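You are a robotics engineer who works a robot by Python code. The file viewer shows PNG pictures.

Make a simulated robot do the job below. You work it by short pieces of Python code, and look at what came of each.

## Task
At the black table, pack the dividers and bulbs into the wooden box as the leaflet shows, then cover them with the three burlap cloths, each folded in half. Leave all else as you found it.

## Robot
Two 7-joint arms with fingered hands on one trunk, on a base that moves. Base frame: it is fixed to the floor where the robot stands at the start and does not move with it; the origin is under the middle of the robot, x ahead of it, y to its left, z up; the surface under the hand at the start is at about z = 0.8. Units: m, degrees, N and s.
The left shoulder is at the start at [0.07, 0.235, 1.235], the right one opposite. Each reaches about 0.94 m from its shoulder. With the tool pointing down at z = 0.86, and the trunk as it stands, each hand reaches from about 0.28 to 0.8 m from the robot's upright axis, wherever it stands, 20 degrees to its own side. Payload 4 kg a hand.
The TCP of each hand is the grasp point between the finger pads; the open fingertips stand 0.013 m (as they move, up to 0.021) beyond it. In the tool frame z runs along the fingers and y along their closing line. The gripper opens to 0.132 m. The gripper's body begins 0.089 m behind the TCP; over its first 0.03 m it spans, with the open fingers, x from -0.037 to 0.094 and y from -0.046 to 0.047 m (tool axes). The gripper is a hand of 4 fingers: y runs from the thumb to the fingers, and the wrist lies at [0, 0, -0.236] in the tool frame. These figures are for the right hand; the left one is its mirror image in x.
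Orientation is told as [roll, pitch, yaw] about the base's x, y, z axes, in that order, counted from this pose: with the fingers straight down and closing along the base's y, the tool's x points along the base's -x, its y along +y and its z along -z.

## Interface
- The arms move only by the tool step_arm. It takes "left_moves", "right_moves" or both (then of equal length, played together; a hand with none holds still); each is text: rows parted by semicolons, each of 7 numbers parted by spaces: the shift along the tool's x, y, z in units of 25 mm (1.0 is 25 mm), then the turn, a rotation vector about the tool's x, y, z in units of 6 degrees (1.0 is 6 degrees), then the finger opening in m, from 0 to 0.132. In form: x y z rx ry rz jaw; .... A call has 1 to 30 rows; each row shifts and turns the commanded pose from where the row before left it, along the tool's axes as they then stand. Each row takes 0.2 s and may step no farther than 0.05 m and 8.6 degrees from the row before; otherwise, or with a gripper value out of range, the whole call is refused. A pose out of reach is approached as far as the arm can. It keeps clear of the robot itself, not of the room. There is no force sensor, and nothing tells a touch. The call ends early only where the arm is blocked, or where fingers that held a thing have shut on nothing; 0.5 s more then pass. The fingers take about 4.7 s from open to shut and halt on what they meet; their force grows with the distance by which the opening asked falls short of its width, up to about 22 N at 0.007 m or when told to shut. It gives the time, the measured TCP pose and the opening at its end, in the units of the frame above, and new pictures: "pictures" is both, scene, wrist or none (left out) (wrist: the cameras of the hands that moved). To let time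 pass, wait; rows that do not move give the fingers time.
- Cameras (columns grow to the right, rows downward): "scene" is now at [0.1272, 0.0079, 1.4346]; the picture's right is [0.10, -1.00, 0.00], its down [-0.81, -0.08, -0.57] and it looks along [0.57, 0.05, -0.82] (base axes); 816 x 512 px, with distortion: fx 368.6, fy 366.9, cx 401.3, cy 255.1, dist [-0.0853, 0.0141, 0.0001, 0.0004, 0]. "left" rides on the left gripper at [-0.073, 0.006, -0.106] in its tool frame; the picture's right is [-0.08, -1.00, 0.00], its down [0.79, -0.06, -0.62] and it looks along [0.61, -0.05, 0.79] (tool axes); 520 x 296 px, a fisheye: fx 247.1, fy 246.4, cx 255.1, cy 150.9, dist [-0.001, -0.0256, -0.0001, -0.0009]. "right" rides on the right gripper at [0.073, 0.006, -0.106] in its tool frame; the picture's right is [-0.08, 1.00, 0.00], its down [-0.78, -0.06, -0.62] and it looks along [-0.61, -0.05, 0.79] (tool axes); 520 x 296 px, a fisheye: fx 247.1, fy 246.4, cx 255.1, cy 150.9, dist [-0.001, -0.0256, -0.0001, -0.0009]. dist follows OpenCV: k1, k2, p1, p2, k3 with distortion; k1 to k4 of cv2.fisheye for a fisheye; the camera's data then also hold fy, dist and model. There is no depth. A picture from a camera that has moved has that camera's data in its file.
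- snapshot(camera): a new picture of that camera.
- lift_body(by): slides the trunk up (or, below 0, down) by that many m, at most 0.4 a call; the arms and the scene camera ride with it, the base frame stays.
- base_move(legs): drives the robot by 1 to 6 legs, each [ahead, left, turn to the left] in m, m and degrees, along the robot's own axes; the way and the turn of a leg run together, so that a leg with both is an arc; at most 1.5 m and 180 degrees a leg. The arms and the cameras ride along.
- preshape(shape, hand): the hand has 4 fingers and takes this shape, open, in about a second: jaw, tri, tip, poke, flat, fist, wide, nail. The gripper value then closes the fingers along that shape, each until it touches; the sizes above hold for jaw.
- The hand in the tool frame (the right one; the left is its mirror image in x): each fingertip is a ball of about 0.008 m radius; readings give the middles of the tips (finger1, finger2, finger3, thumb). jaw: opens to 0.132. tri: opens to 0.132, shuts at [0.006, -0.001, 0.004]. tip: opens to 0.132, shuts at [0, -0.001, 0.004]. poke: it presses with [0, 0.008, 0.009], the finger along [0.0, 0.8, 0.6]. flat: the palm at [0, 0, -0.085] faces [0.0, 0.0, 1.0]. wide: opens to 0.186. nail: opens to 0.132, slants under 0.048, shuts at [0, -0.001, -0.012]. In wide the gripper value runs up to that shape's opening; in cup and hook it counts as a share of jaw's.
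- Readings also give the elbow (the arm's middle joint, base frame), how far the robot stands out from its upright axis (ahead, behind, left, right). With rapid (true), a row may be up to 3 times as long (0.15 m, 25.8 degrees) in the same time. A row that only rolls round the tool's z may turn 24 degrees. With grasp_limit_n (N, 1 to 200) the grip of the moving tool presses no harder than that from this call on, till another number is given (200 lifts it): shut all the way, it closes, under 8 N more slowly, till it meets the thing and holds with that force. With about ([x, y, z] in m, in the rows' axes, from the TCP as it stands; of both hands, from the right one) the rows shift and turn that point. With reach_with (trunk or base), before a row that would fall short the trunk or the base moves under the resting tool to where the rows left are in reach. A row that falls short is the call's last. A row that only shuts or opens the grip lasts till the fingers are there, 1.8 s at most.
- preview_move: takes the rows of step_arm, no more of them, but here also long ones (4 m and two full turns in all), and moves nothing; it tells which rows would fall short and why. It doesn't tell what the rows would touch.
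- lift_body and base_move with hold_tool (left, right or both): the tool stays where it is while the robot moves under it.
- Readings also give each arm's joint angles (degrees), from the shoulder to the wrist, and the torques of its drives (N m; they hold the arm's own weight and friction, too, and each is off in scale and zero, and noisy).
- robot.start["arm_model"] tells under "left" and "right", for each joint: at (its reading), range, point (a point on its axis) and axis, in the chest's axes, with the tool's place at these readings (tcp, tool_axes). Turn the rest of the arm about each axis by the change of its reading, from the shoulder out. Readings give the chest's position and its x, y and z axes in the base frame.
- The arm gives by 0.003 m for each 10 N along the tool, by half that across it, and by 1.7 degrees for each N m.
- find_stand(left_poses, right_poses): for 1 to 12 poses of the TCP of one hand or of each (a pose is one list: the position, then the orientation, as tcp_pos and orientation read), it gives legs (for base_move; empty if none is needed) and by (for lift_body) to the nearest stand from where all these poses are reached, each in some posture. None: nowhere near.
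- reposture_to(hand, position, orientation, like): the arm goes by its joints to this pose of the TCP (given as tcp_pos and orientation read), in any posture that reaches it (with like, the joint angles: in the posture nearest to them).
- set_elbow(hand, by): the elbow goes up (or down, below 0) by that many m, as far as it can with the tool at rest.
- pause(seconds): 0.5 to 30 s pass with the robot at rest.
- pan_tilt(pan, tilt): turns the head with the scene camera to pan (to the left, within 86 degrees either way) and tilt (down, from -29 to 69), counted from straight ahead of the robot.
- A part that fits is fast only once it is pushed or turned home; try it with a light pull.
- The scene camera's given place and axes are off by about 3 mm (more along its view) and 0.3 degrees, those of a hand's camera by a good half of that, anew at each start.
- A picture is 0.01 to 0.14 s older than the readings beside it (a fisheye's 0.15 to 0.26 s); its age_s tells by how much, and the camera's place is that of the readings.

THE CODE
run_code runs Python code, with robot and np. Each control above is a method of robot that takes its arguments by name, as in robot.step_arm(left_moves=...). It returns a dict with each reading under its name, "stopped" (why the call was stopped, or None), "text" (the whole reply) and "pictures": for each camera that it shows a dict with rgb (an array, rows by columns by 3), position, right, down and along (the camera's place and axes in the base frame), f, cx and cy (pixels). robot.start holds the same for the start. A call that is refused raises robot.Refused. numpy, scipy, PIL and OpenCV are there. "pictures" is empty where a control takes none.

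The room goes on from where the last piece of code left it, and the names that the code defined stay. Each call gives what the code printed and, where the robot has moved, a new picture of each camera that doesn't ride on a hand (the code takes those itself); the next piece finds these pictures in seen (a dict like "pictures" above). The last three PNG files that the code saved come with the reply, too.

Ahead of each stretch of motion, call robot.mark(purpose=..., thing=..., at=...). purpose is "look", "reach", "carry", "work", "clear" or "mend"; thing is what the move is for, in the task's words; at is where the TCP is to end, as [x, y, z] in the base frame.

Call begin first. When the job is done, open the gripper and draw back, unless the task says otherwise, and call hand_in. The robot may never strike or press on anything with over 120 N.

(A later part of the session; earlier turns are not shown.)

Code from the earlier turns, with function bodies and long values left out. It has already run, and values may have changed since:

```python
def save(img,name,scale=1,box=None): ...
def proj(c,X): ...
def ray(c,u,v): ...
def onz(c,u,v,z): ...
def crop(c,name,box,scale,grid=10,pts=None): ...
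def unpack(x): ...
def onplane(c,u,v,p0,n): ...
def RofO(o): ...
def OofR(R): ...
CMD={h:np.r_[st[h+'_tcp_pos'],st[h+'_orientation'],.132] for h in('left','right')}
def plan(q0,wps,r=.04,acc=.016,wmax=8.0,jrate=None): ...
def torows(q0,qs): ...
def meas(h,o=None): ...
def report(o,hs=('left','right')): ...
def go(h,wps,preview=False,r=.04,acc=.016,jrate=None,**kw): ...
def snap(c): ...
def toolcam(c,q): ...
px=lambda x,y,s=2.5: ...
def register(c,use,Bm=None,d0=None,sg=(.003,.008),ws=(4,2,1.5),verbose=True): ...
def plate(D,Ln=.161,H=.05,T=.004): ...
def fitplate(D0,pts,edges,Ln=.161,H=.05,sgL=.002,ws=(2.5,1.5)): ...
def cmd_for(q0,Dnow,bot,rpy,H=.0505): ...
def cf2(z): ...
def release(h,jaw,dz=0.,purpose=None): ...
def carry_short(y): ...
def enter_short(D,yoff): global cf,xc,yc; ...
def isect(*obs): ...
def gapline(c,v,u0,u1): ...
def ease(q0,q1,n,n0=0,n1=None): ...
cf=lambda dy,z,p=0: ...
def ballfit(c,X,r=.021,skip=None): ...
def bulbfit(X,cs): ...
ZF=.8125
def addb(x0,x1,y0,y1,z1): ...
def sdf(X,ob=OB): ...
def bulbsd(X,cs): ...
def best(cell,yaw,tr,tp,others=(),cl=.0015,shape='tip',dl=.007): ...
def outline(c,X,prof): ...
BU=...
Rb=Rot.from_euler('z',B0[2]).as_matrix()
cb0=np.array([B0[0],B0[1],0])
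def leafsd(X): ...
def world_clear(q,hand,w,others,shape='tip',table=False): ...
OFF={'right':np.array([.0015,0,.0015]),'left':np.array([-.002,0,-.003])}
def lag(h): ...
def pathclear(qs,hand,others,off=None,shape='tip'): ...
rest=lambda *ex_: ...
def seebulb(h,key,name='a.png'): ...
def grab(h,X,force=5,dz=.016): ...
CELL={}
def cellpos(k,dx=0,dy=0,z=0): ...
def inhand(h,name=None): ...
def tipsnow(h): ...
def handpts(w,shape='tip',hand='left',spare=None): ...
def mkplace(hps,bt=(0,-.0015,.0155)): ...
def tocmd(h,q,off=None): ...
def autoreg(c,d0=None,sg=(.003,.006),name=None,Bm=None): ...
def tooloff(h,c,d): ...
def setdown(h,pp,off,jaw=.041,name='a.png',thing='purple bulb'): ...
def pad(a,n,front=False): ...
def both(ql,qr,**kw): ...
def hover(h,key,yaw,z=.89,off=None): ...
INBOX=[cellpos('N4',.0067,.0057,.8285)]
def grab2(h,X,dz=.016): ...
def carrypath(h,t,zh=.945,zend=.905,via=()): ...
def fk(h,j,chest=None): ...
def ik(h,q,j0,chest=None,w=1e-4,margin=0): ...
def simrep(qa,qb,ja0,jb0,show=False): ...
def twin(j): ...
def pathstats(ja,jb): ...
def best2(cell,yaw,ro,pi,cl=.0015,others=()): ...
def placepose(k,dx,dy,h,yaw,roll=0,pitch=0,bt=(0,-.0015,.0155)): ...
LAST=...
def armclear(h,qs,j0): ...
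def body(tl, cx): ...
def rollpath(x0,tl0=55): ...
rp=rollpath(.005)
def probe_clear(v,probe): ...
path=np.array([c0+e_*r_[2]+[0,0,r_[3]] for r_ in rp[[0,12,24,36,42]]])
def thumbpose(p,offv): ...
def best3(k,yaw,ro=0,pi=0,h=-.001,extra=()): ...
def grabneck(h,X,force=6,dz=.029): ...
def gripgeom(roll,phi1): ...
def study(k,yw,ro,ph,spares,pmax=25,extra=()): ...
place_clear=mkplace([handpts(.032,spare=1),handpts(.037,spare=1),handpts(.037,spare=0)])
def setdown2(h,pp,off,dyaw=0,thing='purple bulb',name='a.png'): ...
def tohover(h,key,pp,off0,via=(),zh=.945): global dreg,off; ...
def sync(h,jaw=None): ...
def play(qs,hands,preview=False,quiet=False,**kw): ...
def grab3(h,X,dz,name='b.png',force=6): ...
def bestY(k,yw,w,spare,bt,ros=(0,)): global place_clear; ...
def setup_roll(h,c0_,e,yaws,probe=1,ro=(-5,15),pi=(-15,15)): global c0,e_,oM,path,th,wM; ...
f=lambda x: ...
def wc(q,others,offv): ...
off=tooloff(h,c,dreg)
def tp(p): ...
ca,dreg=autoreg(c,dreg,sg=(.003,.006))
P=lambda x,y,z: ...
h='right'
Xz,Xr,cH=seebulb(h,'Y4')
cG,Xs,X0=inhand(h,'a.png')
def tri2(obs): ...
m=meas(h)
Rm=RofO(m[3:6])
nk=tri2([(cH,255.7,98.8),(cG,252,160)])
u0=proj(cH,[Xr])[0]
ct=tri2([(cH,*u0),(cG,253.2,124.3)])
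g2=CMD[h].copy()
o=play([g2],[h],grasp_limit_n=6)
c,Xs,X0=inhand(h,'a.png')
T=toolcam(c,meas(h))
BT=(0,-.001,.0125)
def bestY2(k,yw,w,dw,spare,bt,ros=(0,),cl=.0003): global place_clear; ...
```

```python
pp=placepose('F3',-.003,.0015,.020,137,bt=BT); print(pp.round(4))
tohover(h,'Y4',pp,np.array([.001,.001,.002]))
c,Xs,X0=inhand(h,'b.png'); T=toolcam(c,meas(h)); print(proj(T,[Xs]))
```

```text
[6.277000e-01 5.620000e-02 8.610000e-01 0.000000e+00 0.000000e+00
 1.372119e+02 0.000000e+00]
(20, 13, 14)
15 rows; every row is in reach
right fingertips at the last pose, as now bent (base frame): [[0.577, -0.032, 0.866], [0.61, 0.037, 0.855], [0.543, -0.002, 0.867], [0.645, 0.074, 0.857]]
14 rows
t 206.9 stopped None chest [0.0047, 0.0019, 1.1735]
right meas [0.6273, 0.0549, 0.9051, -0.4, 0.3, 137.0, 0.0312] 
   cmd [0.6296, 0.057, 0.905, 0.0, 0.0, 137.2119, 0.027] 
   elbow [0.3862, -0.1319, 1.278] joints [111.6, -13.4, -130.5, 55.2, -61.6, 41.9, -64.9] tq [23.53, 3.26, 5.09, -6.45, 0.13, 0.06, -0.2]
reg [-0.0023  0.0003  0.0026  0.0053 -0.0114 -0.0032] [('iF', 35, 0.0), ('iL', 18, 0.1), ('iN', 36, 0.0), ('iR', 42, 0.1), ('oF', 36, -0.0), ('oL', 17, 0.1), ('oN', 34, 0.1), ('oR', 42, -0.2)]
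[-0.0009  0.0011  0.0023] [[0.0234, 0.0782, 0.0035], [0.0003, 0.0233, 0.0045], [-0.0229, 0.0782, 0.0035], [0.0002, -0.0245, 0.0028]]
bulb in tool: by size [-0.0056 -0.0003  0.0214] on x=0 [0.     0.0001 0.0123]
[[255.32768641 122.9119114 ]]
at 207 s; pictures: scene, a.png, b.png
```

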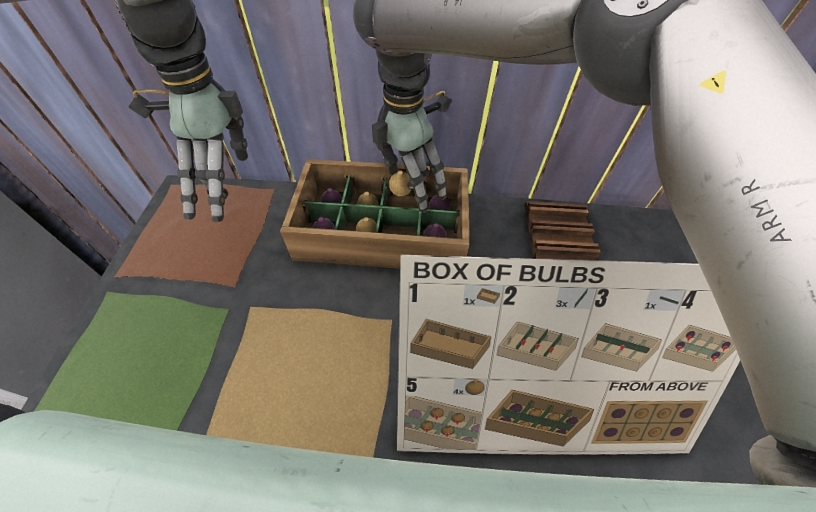

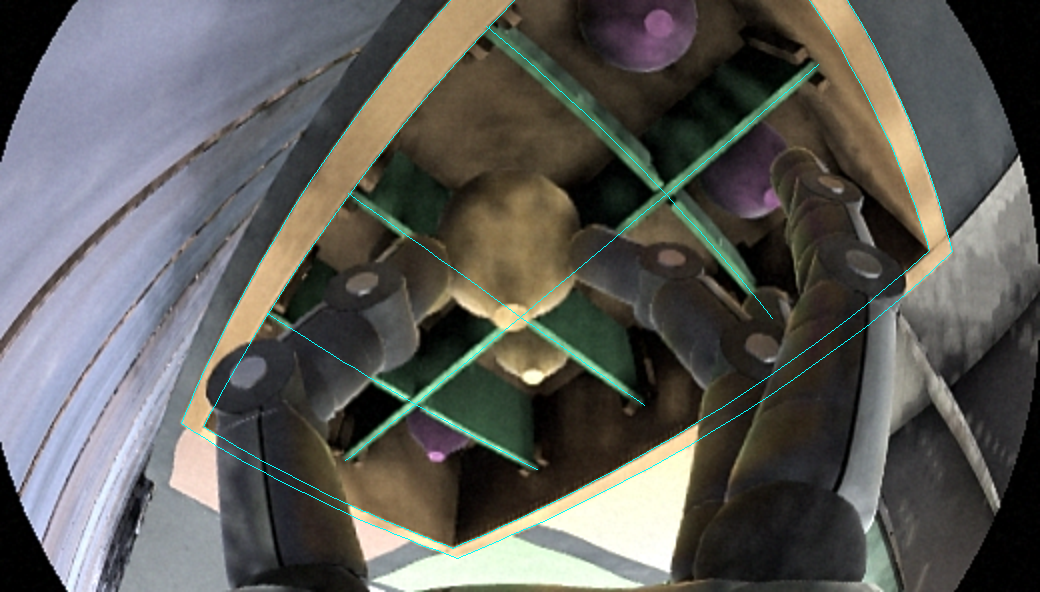

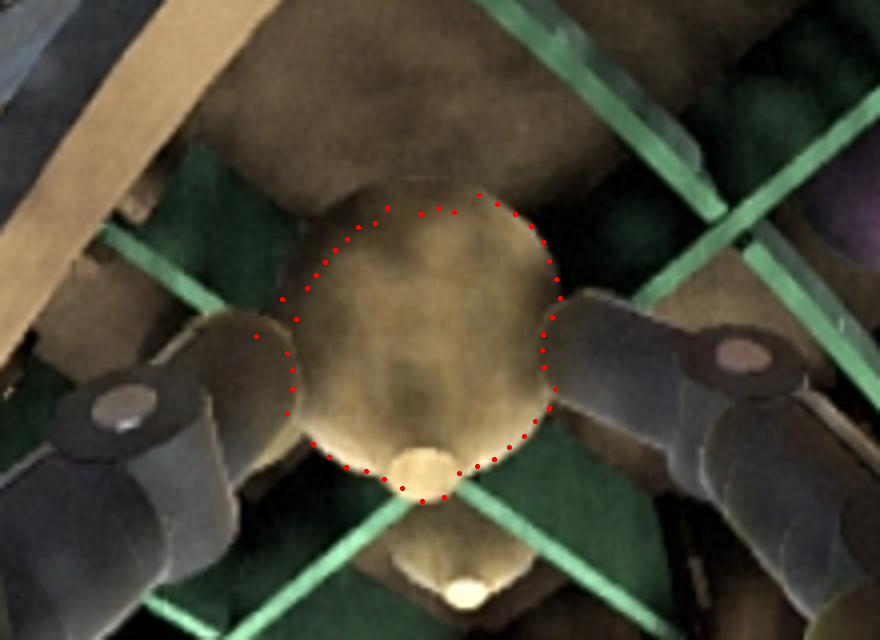

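```python
BT=(-.001,-.0005,.016)
bestY2('F3',(125,150),.031,.004,1.25,BT,ros=(-10,-5,0,5),cl=.0008);
```

```text
F3 [(-10, [-0.0109, 0.0079, 0.0249, 150.0]), (-5, [-0.0072, 0.0043, 0.0227, 147.0]), (0, [-0.0048, 0.0015, 0.0203, 145.0]), (5, [-0.0034, -0.0015, 0.0185, 143.0])]
at 207 s; pictures: none, as the robot has not moved
```

```python
pp=placepose('F3',-.0048,.0015,.0203,145,bt=BT)
def setdown3(h,pp,off,dori=(0,0,0),thing='yellow bulb',name='a.png',dw=.005):
    t=tocmd(h,pp,off); t[6]=CMD[h][6]; t[3:6]-=dori
    o=go(h,[(np.r_[t[:2],t[2]+.022,t[3:]],.012,.005),(t,.008)],acc=.008)
    if o['stopped']: return o
    w=o[h+'_opening']; global cPre; cPre=snap(h)
    robot.mark(purpose='clear',thing=thing,at=t[:3].round(3).tolist())
    t2=t.copy(); t2[6]=w+dw
    o=play([t2],[h]); print(o[h+'_fingertips']); return o
o=setdown3(h,pp,off,dori=(0,0,-.4))
c=snap(h); save(c['rgb'],'a.png',2); save(cPre['rgb'],'b.png',2)
```

```text
7 rows
t 208.8 stopped None chest [0.0049, 0.0018, 1.1745]
right meas [0.6275, 0.0544, 0.8627, -0.4, 0.1, 145.4, 0.0312] 
   cmd [0.6304, 0.057, 0.8624, 0.0, 0.0, 145.6119, 0.027] 
   elbow [0.3961, -0.1331, 1.244] joints [105.3, -13.1, -127.7, 52.3, -63.8, 36.0, -76.3] tq [23.34, 1.69, 5.52, -5.67, 0.27, 0.12, -0.25]
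1 rows
t 209.9 stopped None chest [0.0055, 0.002, 1.1741]
right meas [0.6287, 0.0552, 0.8627, -0.5, 0.1, 145.6, 0.0349] 
   cmd [0.6304, 0.057, 0.8624, 0.0, 0.0, 145.6119, 0.0362] 
   elbow [0.3959, -0.1317, 1.244] joints [105.3, -13.1, -127.8, 52.2, -63.7, 36.0, -76.4] tq [23.46, 2.03, 5.62, -3.98, -0.54, 0.55, -0.05]
[[0.0237, 0.0877, -0.0012], [0.0006, 0.0248, 0.0043], [-0.0225, 0.0963, -0.0076], [0.0001, -0.027, 0.0036]]
at 210 s; pictures: scene, a.png, b.png
```

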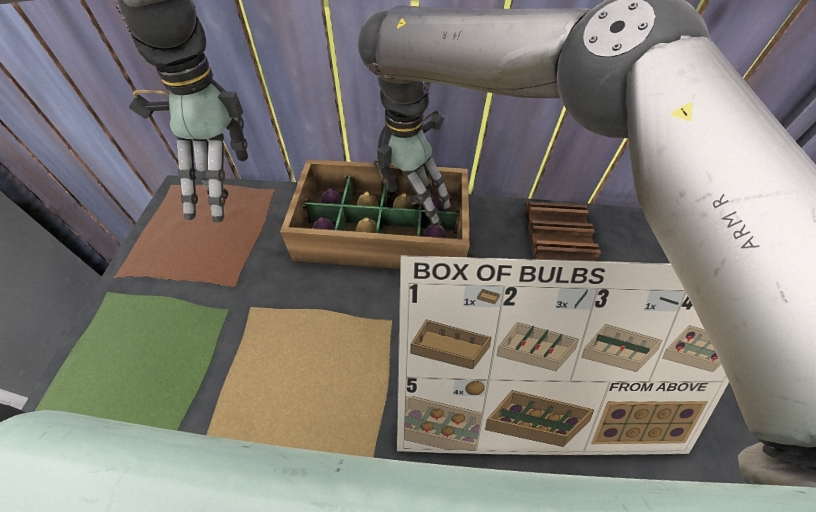

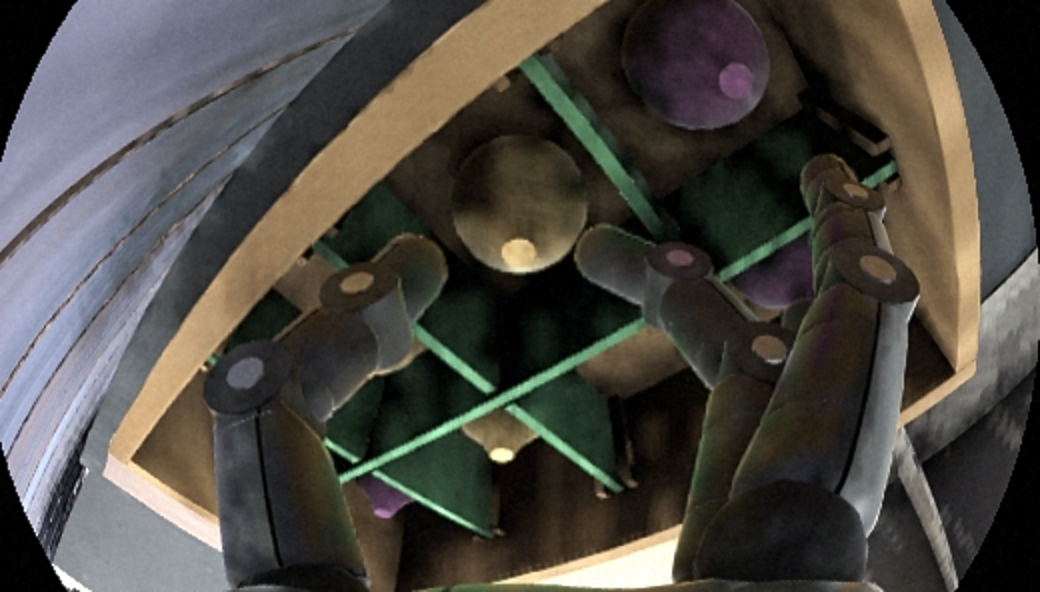

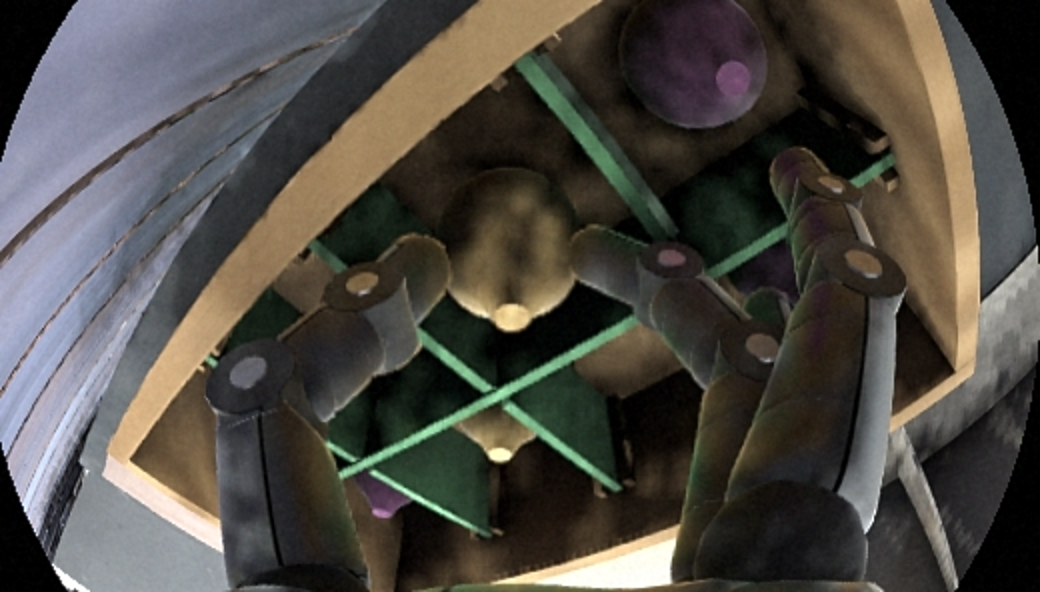

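```python
ca,dreg=autoreg(c,dreg,sg=(.003,.006)); bF3=onz(ca,259.5,102,.8315); print(bF3.round(4),onz(ca,259.5,126.5,.858).round(4))
INBOX.append(np.r_[bF3[:2],.8285]); del BU['Y4']
OFF['right']=np.array([.001,.001,.002])
for yw in(165,170,175,180):
    hv=hover(h,'Y3',yw,z=.885); hv[:2]+=lag(h)[:2]-[-.003,-.0025]; fin=hv.copy(); fin[2]=.83; fin[6]=.05
    print(yw,pathclear(plan(hv,[(fin,.01)]),h,INBOX))
hv=hover(h,'Y3',174,z=.885); hv[:2]+=lag(h)[:2]-[-.003,-.0025]; c=CMD[h]
qs=plan(c,[(np.r_[c[:2],.88,c[3:]],.012,.005),(np.r_[c[:2]+[-.01,0],.945,0,0,150,.04],.025,.03),(np.r_[hv[:2]+[.005,0],.945,hv[3:]],.04,.035),(hv,.018)],acc=.011)
print(len(qs),pathclear(qs[3:],h,INBOX+[BU['Y3']]),armclear(h,qs,LAST['right_joint angles']))
print(play(qs,[h],preview=True)['text'][:200])
```

```text
reg [-0.0028 -0.0003  0.003   0.0032 -0.0112 -0.0058] [('iF', 51, 0.1), ('iL', 21, 0.1), ('iN', 18, 0.1), ('iR', 54, 0.3), ('oF', 51, -0.1), ('oL', 21, -0.0), ('oN', 17, 0.0), ('oR', 51, -0.3)]
[0.6282 0.0522 0.8315] [0.6268 0.0533 0.858 ]
165 (9, 5, 7)
170 (14, 6, 7)
175 (9, 6, 7)
180 (3, 6, 7)
12 (23, 8, 9) (np.float64(0.037), array([ 109.,   10., -108.,  104.,  -71.,   15.,  -80.]))
12 rows; every row is in reach
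right fingertips at the last pose, as now bent (base frame): [[0.47, -0.086, 0.885], [0.454, -0.022, 0.879], [0.424, -0.091, 0.89], [0.46, 0.029, 0.88]]
every row is in reach
right fingertips at the last pose, as now bent (base frame): [[0.47, -0.086, 0.885], [0.454, -0.022, 0.879], [0.424, -0.091, 0.89], [0.46, 0.029, 0.88]]
at 210 s; pictures: scene
```

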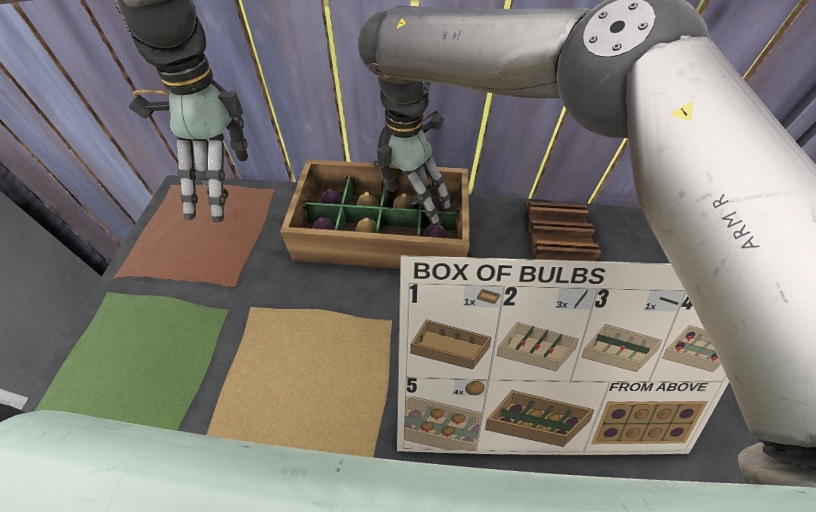

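```python
hv[5]=171
qs=plan(c,[(np.r_[c[:2],.88,c[3:]],.012,.005),(np.r_[c[:2]+[-.01,0],.945,0,0,150,.04],.025,.03),(np.r_[hv[:2]+[.005,0],.945,hv[3:]],.04,.035),(hv,.018)],acc=.011)
print(pathclear(qs[3:],h,INBOX+[BU['Y3']]))
robot.mark(purpose='reach',thing='yellow bulb',at=[.458,.003,.83])
o=play(qs,[h]); Xz,Xr,cH=seebulb(h,'Y3'); save(cH['rgb'],'b.png',2)
```

```text
(21, 8, 9)
12 rows
t 212.8 stopped None chest [0.0042, 0.0013, 1.1743]
right meas [0.4566, 0.0018, 0.8849, -0.4, 0.2, 170.8, 0.0532] 
   cmd [0.4601, 0.0046, 0.885, 0.0, 0.0, 171.0, 0.054] 
   elbow [0.3911, -0.2611, 1.309] joints [115.0, 8.8, -114.9, 107.2, -62.6, 17.1, -73.6] tq [19.44, 1.1, 8.53, -2.95, 0.13, 0.09, -0.24]
Y3 told frame: on plane [0.4557 0.0016 0.8155] by size [0.4555 0.0016 0.815 ] prior [0.4571 0.0021 0.8155]
at 213 s; pictures: scene, a.png, b.png
```

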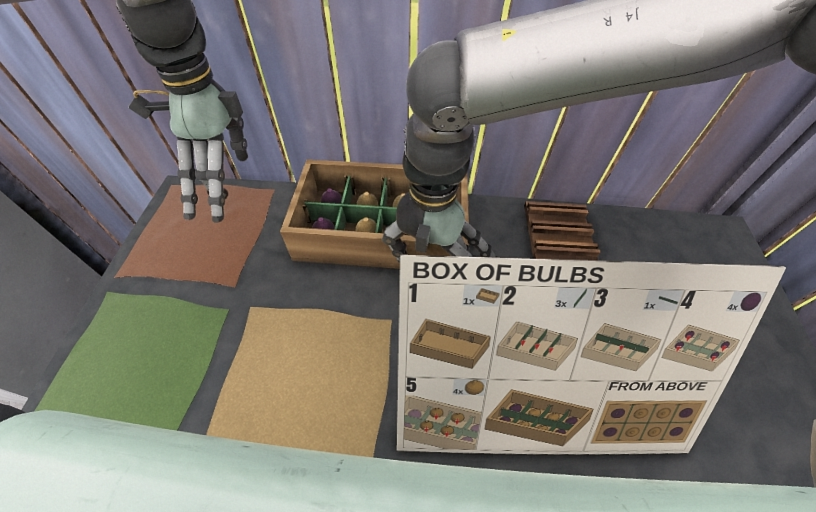

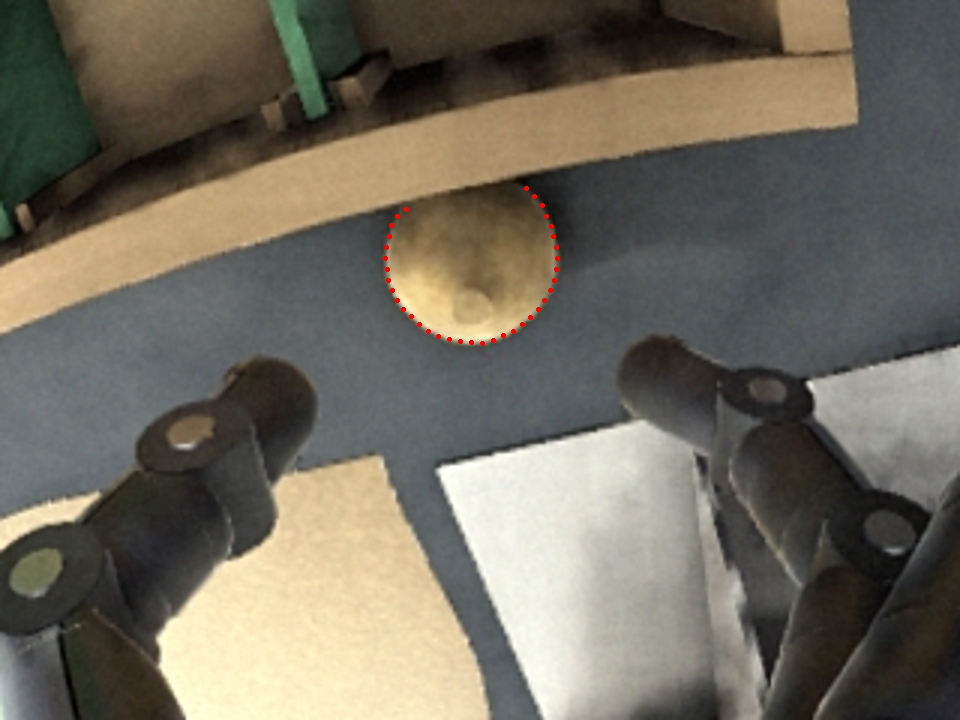

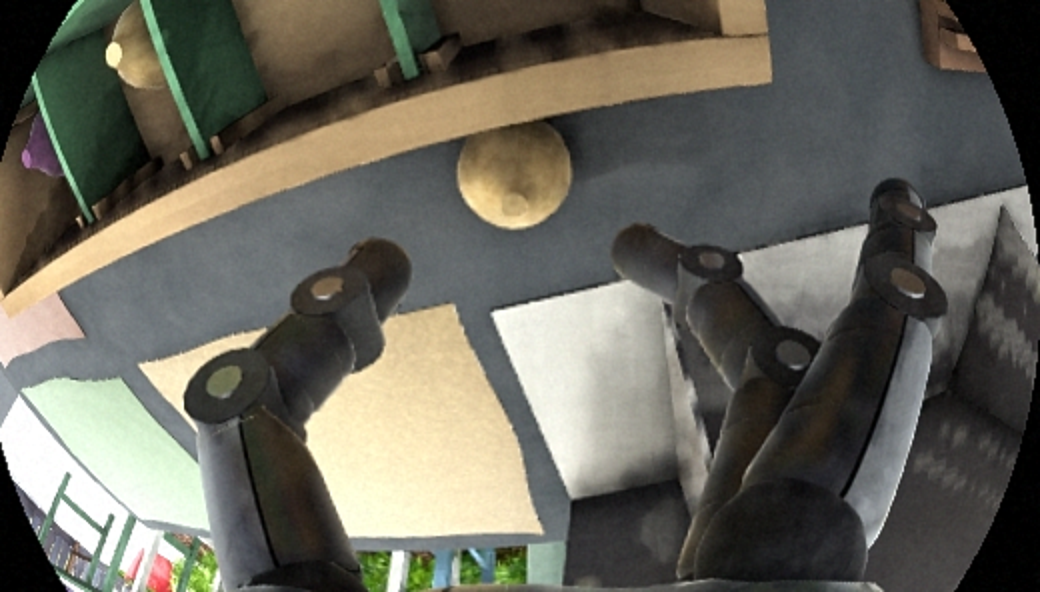

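```python
X=np.array([.4556,.0016,.8153]); dz=.0128
R=RofO(CMD[h][3:6]); t=X-R@np.array([.0004,-.001,0])+[0,0,dz]-lag(h); c=CMD[h]; g=np.r_[t,c[3:6],.050]
o=play(plan(c,[(np.r_[t[:2],t[2]+.03,c[3:6],.053],.02),(g,.012)],r=.01,jrate=.0056),[h])
cG,Xs,X0=inhand(h,'a.png'); T=toolcam(cG,meas(h)); print(proj(T,[Xs]),o[h+'_fingertips'])
crop(cG,'b.png',(170,70,340,180),6,grid=10,pts=proj(T,[o[h+'_fingertips'][1],o[h+'_fingertips'][3]]))
```

```text
5 rows
t 214.2 stopped None chest [0.0044, 0.0015, 1.1749]
right meas [0.4549, 0.0008, 0.8278, -0.5, 0.2, 170.8, 0.0505] 
   cmd [0.4585, 0.0035, 0.8282, 0.0, 0.0, 171.0, 0.05] 
   elbow [0.4029, -0.2509, 1.2768] joints [109.5, 7.0, -119.4, 105.7, -58.8, 11.2, -73.9] tq [19.44, 1.43, 8.48, -2.02, 0.09, -0.06, -0.14]
bulb in tool: by size [ 0.0051 -0.0014  0.0067] on x=0 [ 0.     -0.0018  0.0152]
[[252.57302787 120.63051883]] [[0.022, 0.1016, -0.0118], [0.0, 0.0331, 0.0047], [-0.0226, 0.1022, -0.0123], [-0.0003, -0.0346, 0.0047]]
at 214 s; pictures: scene, a.png, b.png
```

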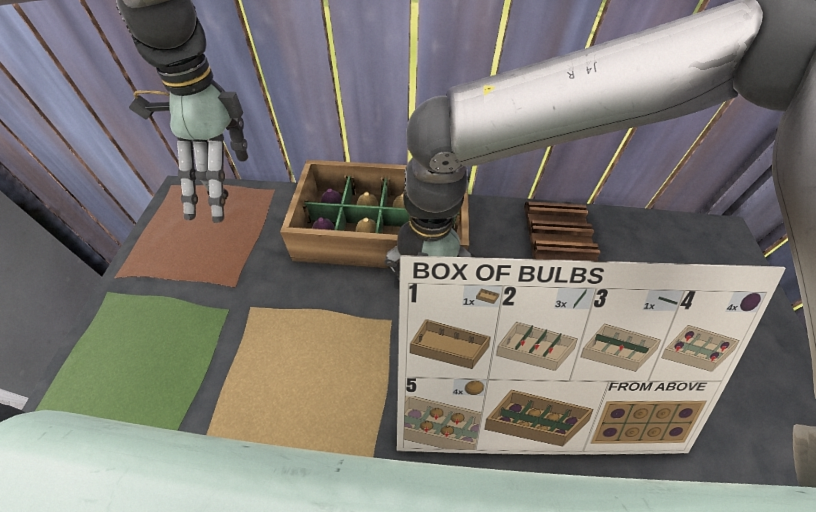

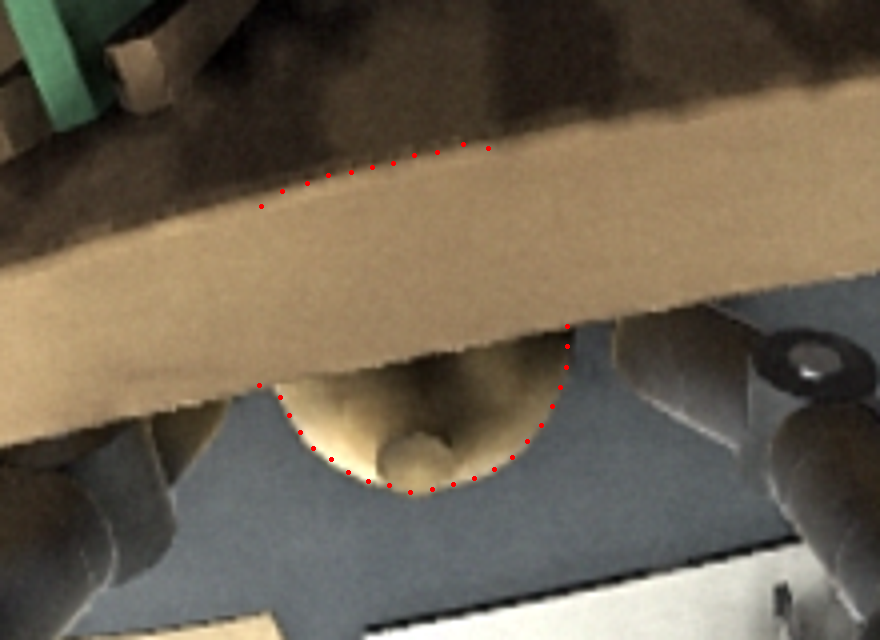

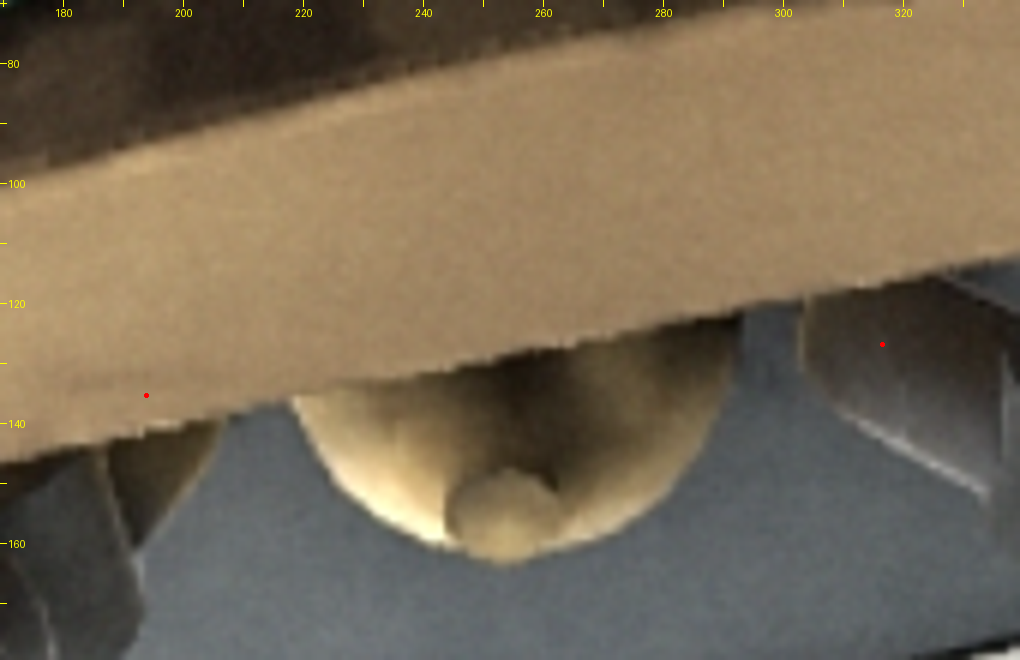

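```python
Rm=RofO(meas(h)[3:6]); g2=CMD[h].copy(); g2[:3]+=Rm@np.array([.0012,0,0]); g2[6]=.027
o=play([g2],[h],grasp_limit_n=6); print(o[h+'_fingertips'])
cG=snap(h); crop(cG,'b.png',(170,70,340,180),6,grid=10)
```

```text
1 rows
t 214.9 stopped None chest [0.0043, 0.0016, 1.1749]
right meas [0.4562, 0.0007, 0.828, -0.5, 0.2, 170.8, 0.0355] 
   cmd [0.4597, 0.0033, 0.8282, 0.0, 0.0, 171.0, 0.027] 
   elbow [0.4029, -0.2509, 1.2768] joints [109.5, 7.0, -119.4, 105.5, -58.8, 11.3, -74.1] tq [19.58, 0.75, 8.73, -2.04, 0.03, 0.03, -0.24]
[[0.022, 0.1016, -0.0118], [0.0003, 0.0251, 0.0055], [-0.0226, 0.1022, -0.0123], [0.0003, -0.0266, 0.0036]]
at 215 s; pictures: scene, b.png
```

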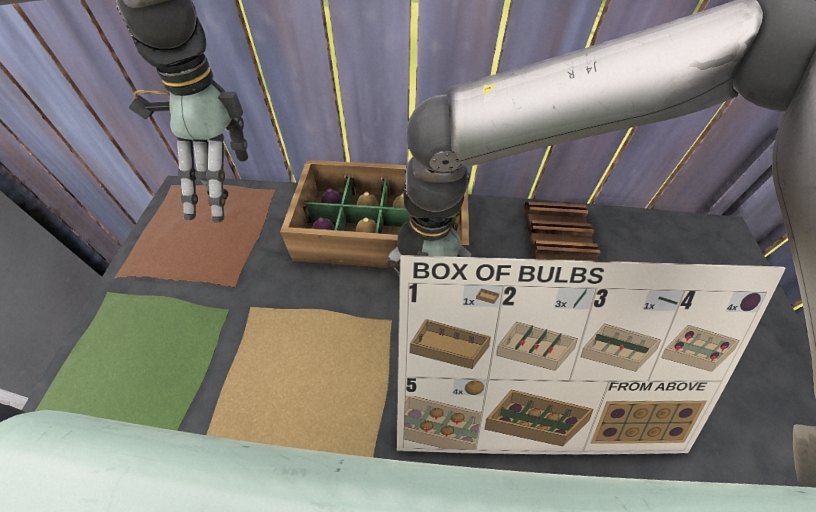

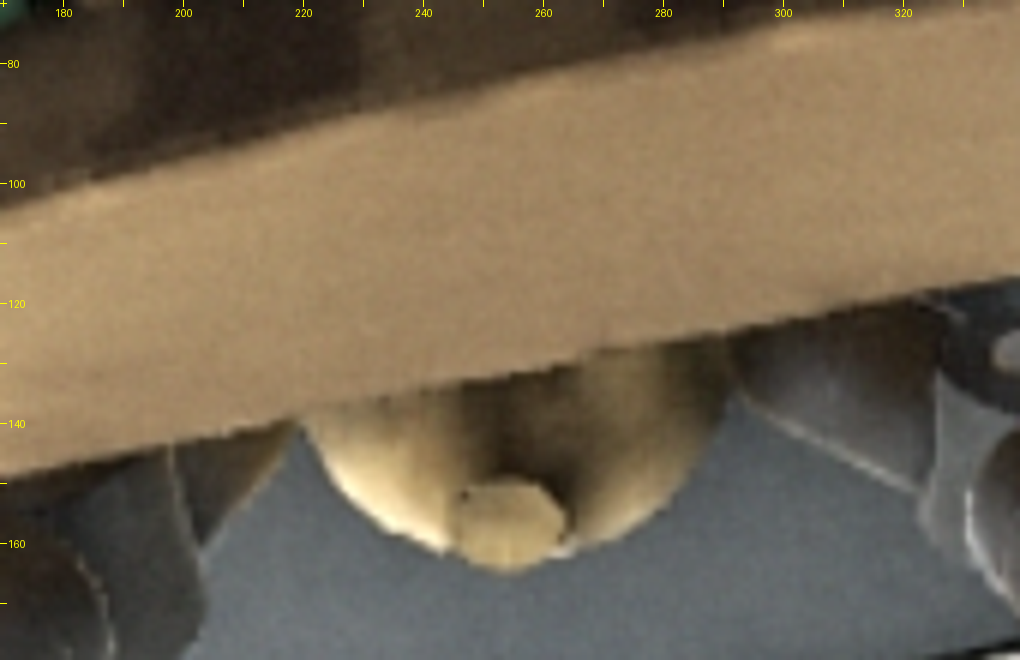

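```python
BT=(0,-.001,.0125)
r_=bestY2('N3',(205,235),.035,.004,.3,BT,ros=(0,),cl=.001)[0][1]
pp=placepose('N3',*r_,bt=BT); print(pp.round(4))
tohover(h,'Y3',pp,np.array([.001,.001,.002]))
c,Xs,X0=inhand(h,'b.png'); T=toolcam(c,meas(h)); print(proj(T,[Xs]))
```

```text
N3 [(0, [0.004, 0.0014, 0.0202, 225.0])]
[5.521000e-01 5.590000e-02 8.612000e-01 0.000000e+00 0.000000e+00
 2.252119e+02 0.000000e+00]
(14, 0, 16)
17 rows; every row is in reach
right fingertips at the last pose, as now bent (base frame): [[0.64, -0.001, 0.872], [0.57, 0.037, 0.855], [0.608, -0.033, 0.871], [0.533, 0.074, 0.855]]
16 rows
t 218.6 stopped None chest [0.0045, 0.002, 1.1746]
right meas [0.5516, 0.0548, 0.9052, 0.3, 0.6, -135.1, 0.0347] 
   cmd [0.5547, 0.0574, 0.905, 0.0, 0.0, 225.2119, 0.027] 
   elbow [0.3779, -0.1719, 1.3269] joints [119.4, -6.3, -126.8, 81.3, -53.6, 33.8, -135.5] tq [20.3, 3.29, 6.98, -5.02, 0.16, -0.05, -0.15]
reg [-0.0017 -0.0021  0.0023  0.0066 -0.0068 -0.0017] [('iF', 18, -0.2), ('iN', 54, 0.1), ('iR', 21, 0.1), ('oF', 18, 0.1), ('oN', 54, -0.1), ('oR', 21, -0.1)]
[-0.001  -0.0013  0.0016] [[0.0225, 0.0889, -0.0009], [0.0005, 0.0249, 0.0046], [-0.0231, 0.0783, 0.0032], [0.0006, -0.0256, 0.0029]]
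bulb in tool: by size [0.0015 0.0001 0.0095] on x=0 [0.     0.     0.0119]
[[255.5275436  123.80976645]]
at 219 s; pictures: scene, a.png, b.png
```

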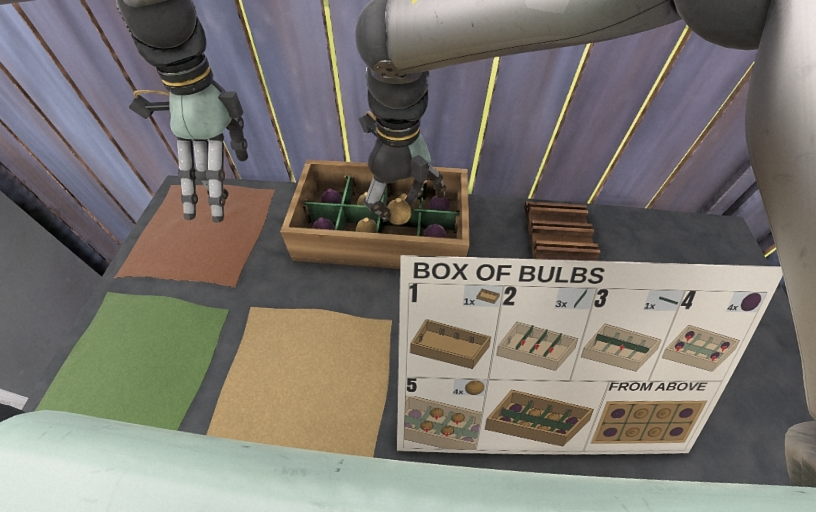

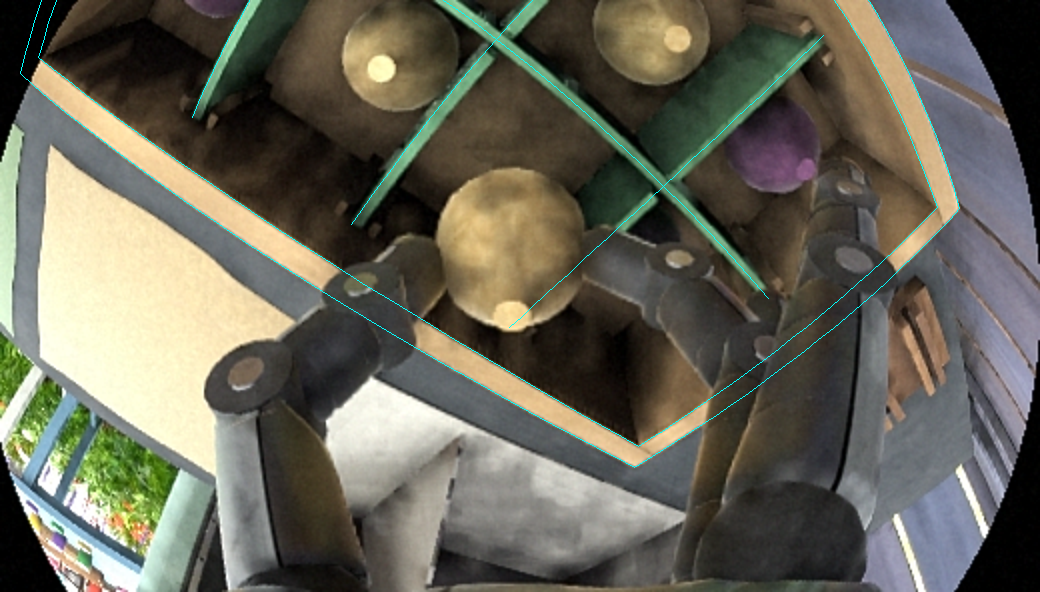

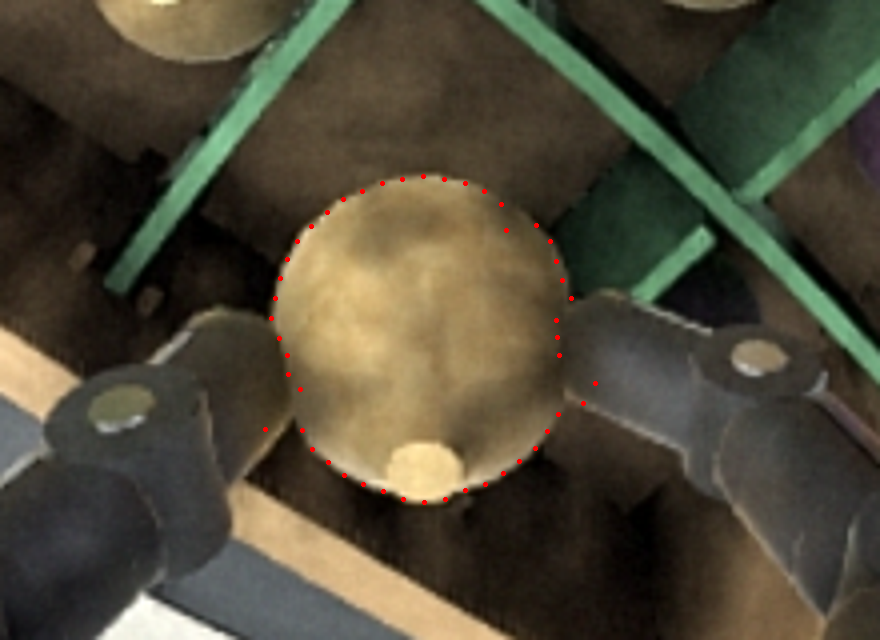

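```python
BT=(0,-.0003,.0125)
def mixpts(w,sp_plus,sp_minus):
    P1,R1,I1=handpts(w,spare=sp_plus,hand='right'); P2,_,_=handpts(w,spare=sp_minus,hand='right'); P=P1.copy(); P[I1==3]=P2[I1==3]; P[:,1]+=.0004; return P,R1,I1
oth=[(b-cb0)@Rb for b in INBOX]
place_clear=mkplace([mixpts(.0345,.7,1.25),mixpts(.038,.7,1.25),mixpts(.038,.4,.6)],BT)
for ro in(-5,0,5): print(ro,best2(CELL['N3'],(205,235),ro,0,cl=.0005,others=oth))
```

```text
-5 [-0.0028, 0.0023, 0.0275, 215.0]
0 [-0.003, 0.001, 0.024, 217.0]
5 [0.009, 0.0022, 0.0245, 230.0]
at 219 s; pictures: none, as the robot has not moved
```

```python
def parts(v,hp,bt=BT):
    bx,by,hh,ro,pi,ya=v; R=RofO([ro,pi,ya]); cb=np.array([bx+CELL['N3'][0],by+CELL['N3'][1],ZF+.016+hh]); P,Rr,I=hp; X=cb+(P-bt)@R.T
    return [(int(1e4*(sdf(X)-Rr)[I==k].min())/10,int(1e4*(bulbsd(X,oth)-Rr)[I==k].min())/10) for k in range(4)]
for v in([.004,.0014,.0202,0,0,225],[-.003,.001,.024,0,0,217],[.002,.001,.021,0,0,220],[.002,.001,.020,0,0,218],[.006,.002,.021,3,0,228],[.003,.001,.020,2,0,221]):
    print(v,parts(v,mixpts(.0345,.7,1.25)),parts(v,mixpts(.038,.4,.6)))
```

```text
[0.004, 0.0014, 0.0202, 0, 0, 225] [(1.8, 31.0), (1.5, 26.4), (-2.3, 9.9), (-10.7, 14.0)] [(1.2, 30.3), (0.7, 26.1), (3.2, 10.1), (-0.2, 13.6)]
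[-0.003, 0.001, 0.024, 0, 0, 217] [(1.5, 28.6), (0.8, 29.1), (9.1, 5.0), (6.1, 4.0)] [(0.6, 27.7), (0.3, 28.8), (15.3, 5.3), (0.1, 19.0)]
[0.002, 0.001, 0.021, 0, 0, 220] [(0.6, 28.8), (1.3, 26.1), (4.6, 3.8), (-2.8, 9.1)] [(-0.2, 28.0), (0.3, 25.7), (10.4, 4.1), (-5.3, 22.5)]
[0.002, 0.001, 0.02, 0, 0, 218] [(-0.5, 27.6), (0.3, 24.9), (6.7, 1.4), (-0.2, 6.7)] [(-1.4, 26.8), (-0.7, 24.4), (12.4, 1.7), (-6.3, 21.3)]
[0.006, 0.002, 0.021, 3, 0, 228] [(1.4, 34.1), (-0.7, 25.8), (-2.1, 18.0), (-5.0, 13.4)] [(0.5, 33.3), (-1.2, 25.6), (3.3, 19.1), (6.9, 11.5)]
[0.003, 0.001, 0.02, 2, 0, 221] [(1.5, 29.5), (0.4, 25.0), (3.5, 6.5), (-4.9, 11.7)] [(0.7, 28.7), (-0.6, 24.6), (9.5, 7.4), (-3.1, 21.9)]
at 219 s; pictures: none, as the robot has not moved
```

```python
v=[-.001,.001,.0225,0,0,217]; print(parts(v,mixpts(.0345,.7,1.25)),parts(v,mixpts(.038,.4,.6)))
pp=placepose('N3',v[0],v[1],v[2],v[5],bt=BT)
o=setdown3(h,pp,off,dori=(0,0,-.4),dw=.004)
c=snap(h); save(c['rgb'],'a.png',2)
```

```text
[(0.6, 28.1), (1.1, 27.3), (8.7, 3.2), (4.1, 5.2)] [(-0.1, 27.2), (0.0, 26.9), (14.7, 3.5), (-2.3, 19.8)]
7 rows
t 220.5 stopped None chest [0.0045, 0.002, 1.1746]
right meas [0.5473, 0.0575, 0.8618, 0.0, 0.4, -142.4, 0.0347] 
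   cmd [0.5507, 0.0598, 0.8617, 0.0, 0.0, 217.6119, 0.027] 
   elbow [0.3898, -0.1689, 1.2972] joints [114.0, -6.8, -126.9, 80.5, -53.4, 29.2, -128.3] tq [21.5, 3.09, 7.0, -5.09, 0.2, 0.0, -0.21]
1 rows
t 221.7 stopped None chest [0.0043, 0.0019, 1.1746]
right meas [0.5478, 0.0571, 0.8618, -0.1, 0.4, -142.6, 0.0382] 
   cmd [0.5507, 0.0598, 0.8617, 0.0, 0.0, 217.6119, 0.0387] 
   elbow [0.39, -0.17, 1.297] joints [114.0, -6.7, -126.9, 80.4, -53.4, 29.2, -128.2] tq [22.11, 2.31, 6.71, -4.89, 0.23, 0.12, -0.24]
[[0.0229, 0.099, -0.0097], [-0.0006, 0.0268, 0.0051], [-0.023, 0.0961, -0.0065], [-0.0003, -0.0278, 0.0026]]
at 222 s; pictures: scene, a.png
```

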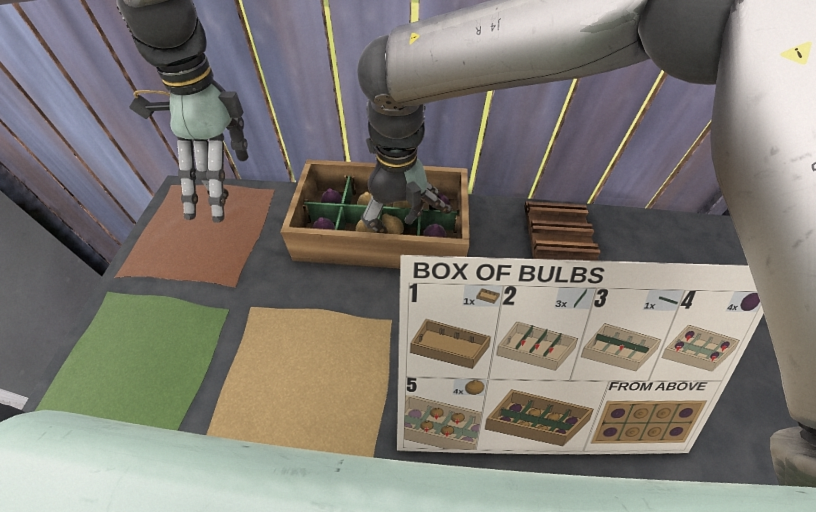

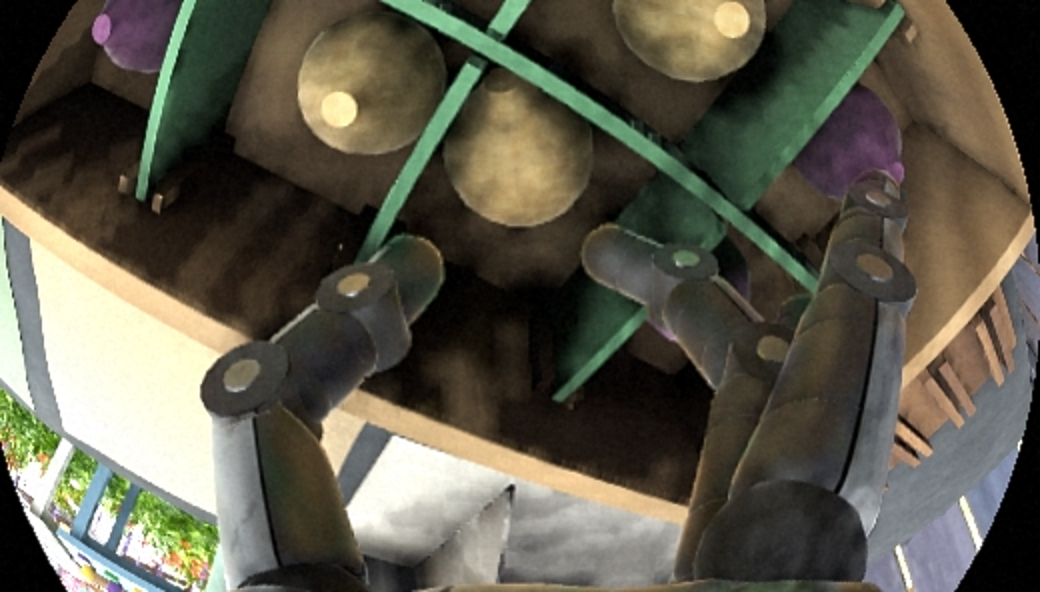

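```python
c=snap(h); ca,dreg=autoreg(c,dreg,sg=(.003,.006),name='b.png'); off=tooloff(h,c,dreg); print(off)
cB=onz(ca,259,76.5,ZF+.0205); nk=onz(ca,250.5,40,.85); print(cB.round(4),nk.round(4),np.degrees(np.arctan2(*(nk-cB)[1::-1])))
del BU['Y3']
def probe_clear(v,probe):
    ro,pi,ya,w=v; R=RofO([ro,pi,ya]); P,Rr,I=handpts(w,spare=0,hand='right'); i0=np.where(I==probe)[0][0]; m=1
    for p in path:
        X=p+(P-P[i0])@R.T; d=np.minimum(np.minimum(sdf((X-cb0)@Rb),bulbsd(X,INBOX)),.77-X[:,0])-Rr
        d2=(np.linalg.norm(X-(p*[1,1,0]+[0,0,.834]),axis=1)-.024-Rr)[I!=probe]; m=min(m,d.min(),d2.min())
    return m
setup_roll(h,cB[:2],(nk-cB)[:2],(160,240),probe=1,ro=(-15,15))
crop(c,'a.png',(200,10,330,130),7,grid=10,pts=[(259,76.5),(250.5,40)])
```

```text
reg [-0.0021  0.0018  0.0036  0.006  -0.006  -0.0071] [('iN', 42, 0.0), ('iR', 27, 0.0), ('oN', 41, -0.1), ('oR', 27, -0.1)]
[-0.00177613  0.00291393  0.00303056]
[0.5648 0.0699 0.833 ] [0.5842 0.0876 0.85  ] 42.387730381063925
[1.07610e+01 3.96500e+00 2.39192e+02 7.10000e-02] 0.007 [[0.5685, 0.0732, 0.8628], [0.5618, 0.0671, 0.8635], [0.5549, 0.0608, 0.863], [0.5483, 0.0547, 0.8609], [0.545, 0.0518, 0.8592]]
at 222 s; pictures: b.png, a.png
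```

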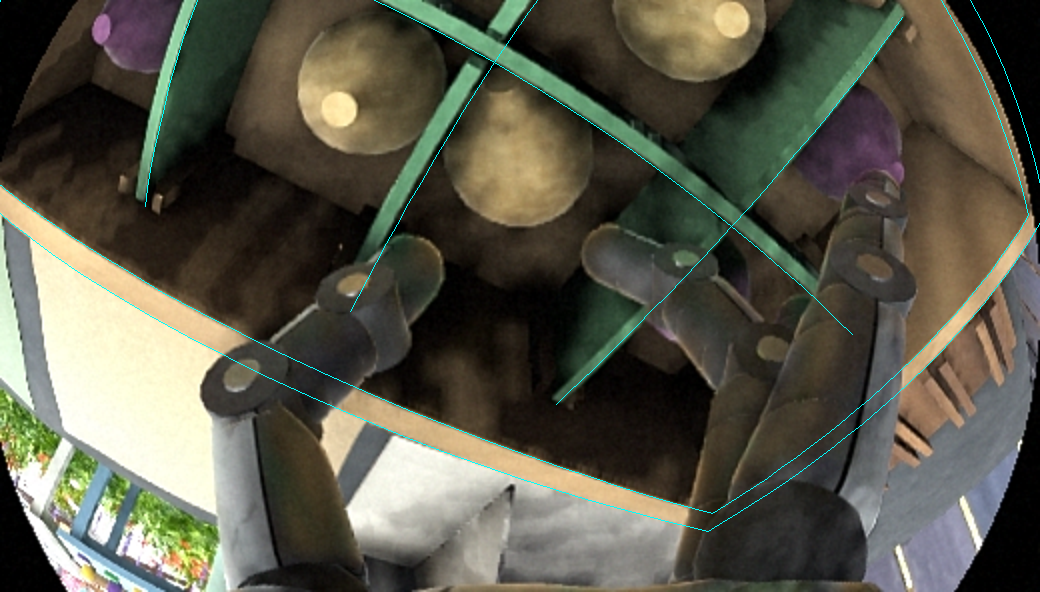

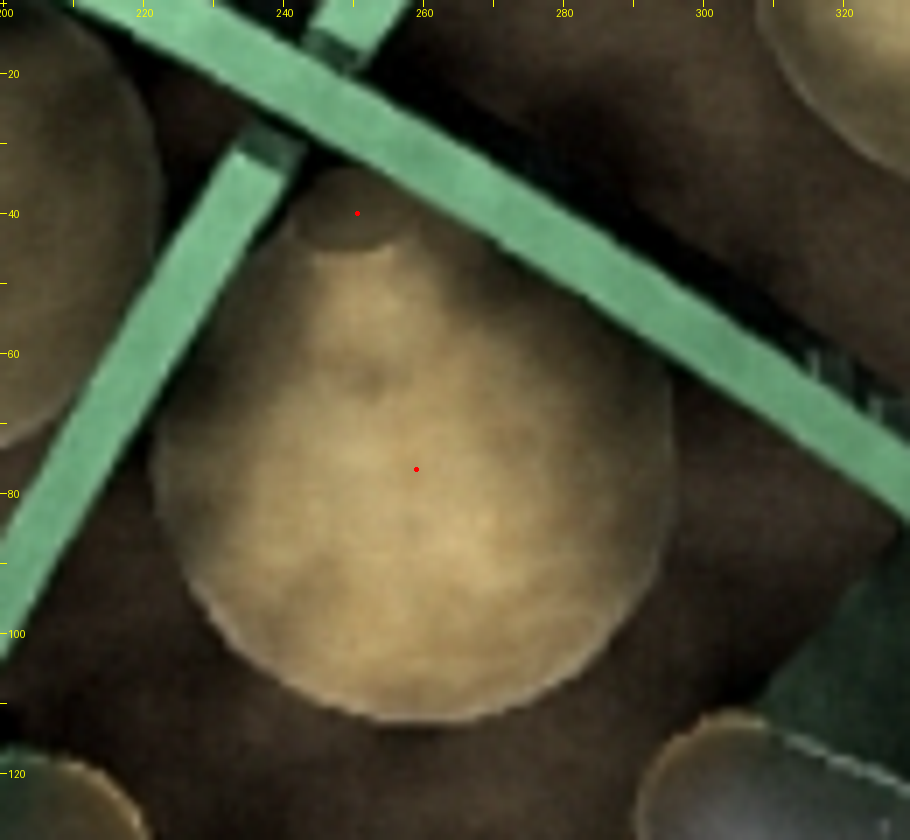

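```python
e_=np.array([np.cos(np.radians(44)),np.sin(np.radians(44)),0]); c0=np.array([.5645,.0672,ZF]); path=np.array([c0+e_*r_[2]+[0,0,r_[3]] for r_ in rp[[0,12,24,36,42]]])
for v in([12.9,0,218.9,.069],[14,0,222,.069],[15,0,225,.069],[12,0,230,.069]): print(v,round(probe_clear(v,1),4))
oM=[14,0,222]; wM=.069; th=np.array([0,-.043,.003])
lg=np.array([-.003,-.0024,0]); offv=np.array([-.0012,0,.002])
def tp(p): return np.r_[np.array(p)-RofO(oM)@th-offv-lg,oM,wM]
qA=tp(path[0]+[0,0,.012]); c=CMD[h].copy()
qm=(c+qA)/2; qm[2]=max(c[2],qA[2])+.018; qm[6]=.05
q1=c.copy(); q1[2]+=.014
qs=plan(c,[(q1,.012,.005),(qm,.015,.015),(qA,.012)],acc=.008,jrate=.0056)
print([wc(q,INBOX,offv) for q in qs])
print(play(np.vstack([qs,[tp(p) for p in path]]),[h],preview=True)['text'][:200])
```

```text
[12.9, 0, 218.9, 0.069] 0.0076
[14, 0, 222, 0.069] 0.0076
[15, 0, 225, 0.069] 0.0076
[12, 0, 230, 0.069] 0.0084
[np.float64(0.0001), np.float64(0.0057), np.float64(0.0145), np.float64(0.023), np.float64(0.0257), np.float64(0.0221), np.float64(0.0175), np.float64(0.0143), np.float64(0.0127)]
14 rows; every row is in reach
right fingertips at the last pose, as now bent (base frame): [[0.654, -0.037, 0.904], [0.592, -0.002, 0.872], [0.617, -0.066, 0.899], [0.556, 0.038, 0.861]]
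every row is in reach
right fingertips at the last pose, as now bent (base frame): [[0.654, -0.037, 0.904], [0.592, -0.002, 0.872], [0.617, -0.066, 0.899], [0.556, 0.038, 0.861]]
at 222 s; pictures: scene
```

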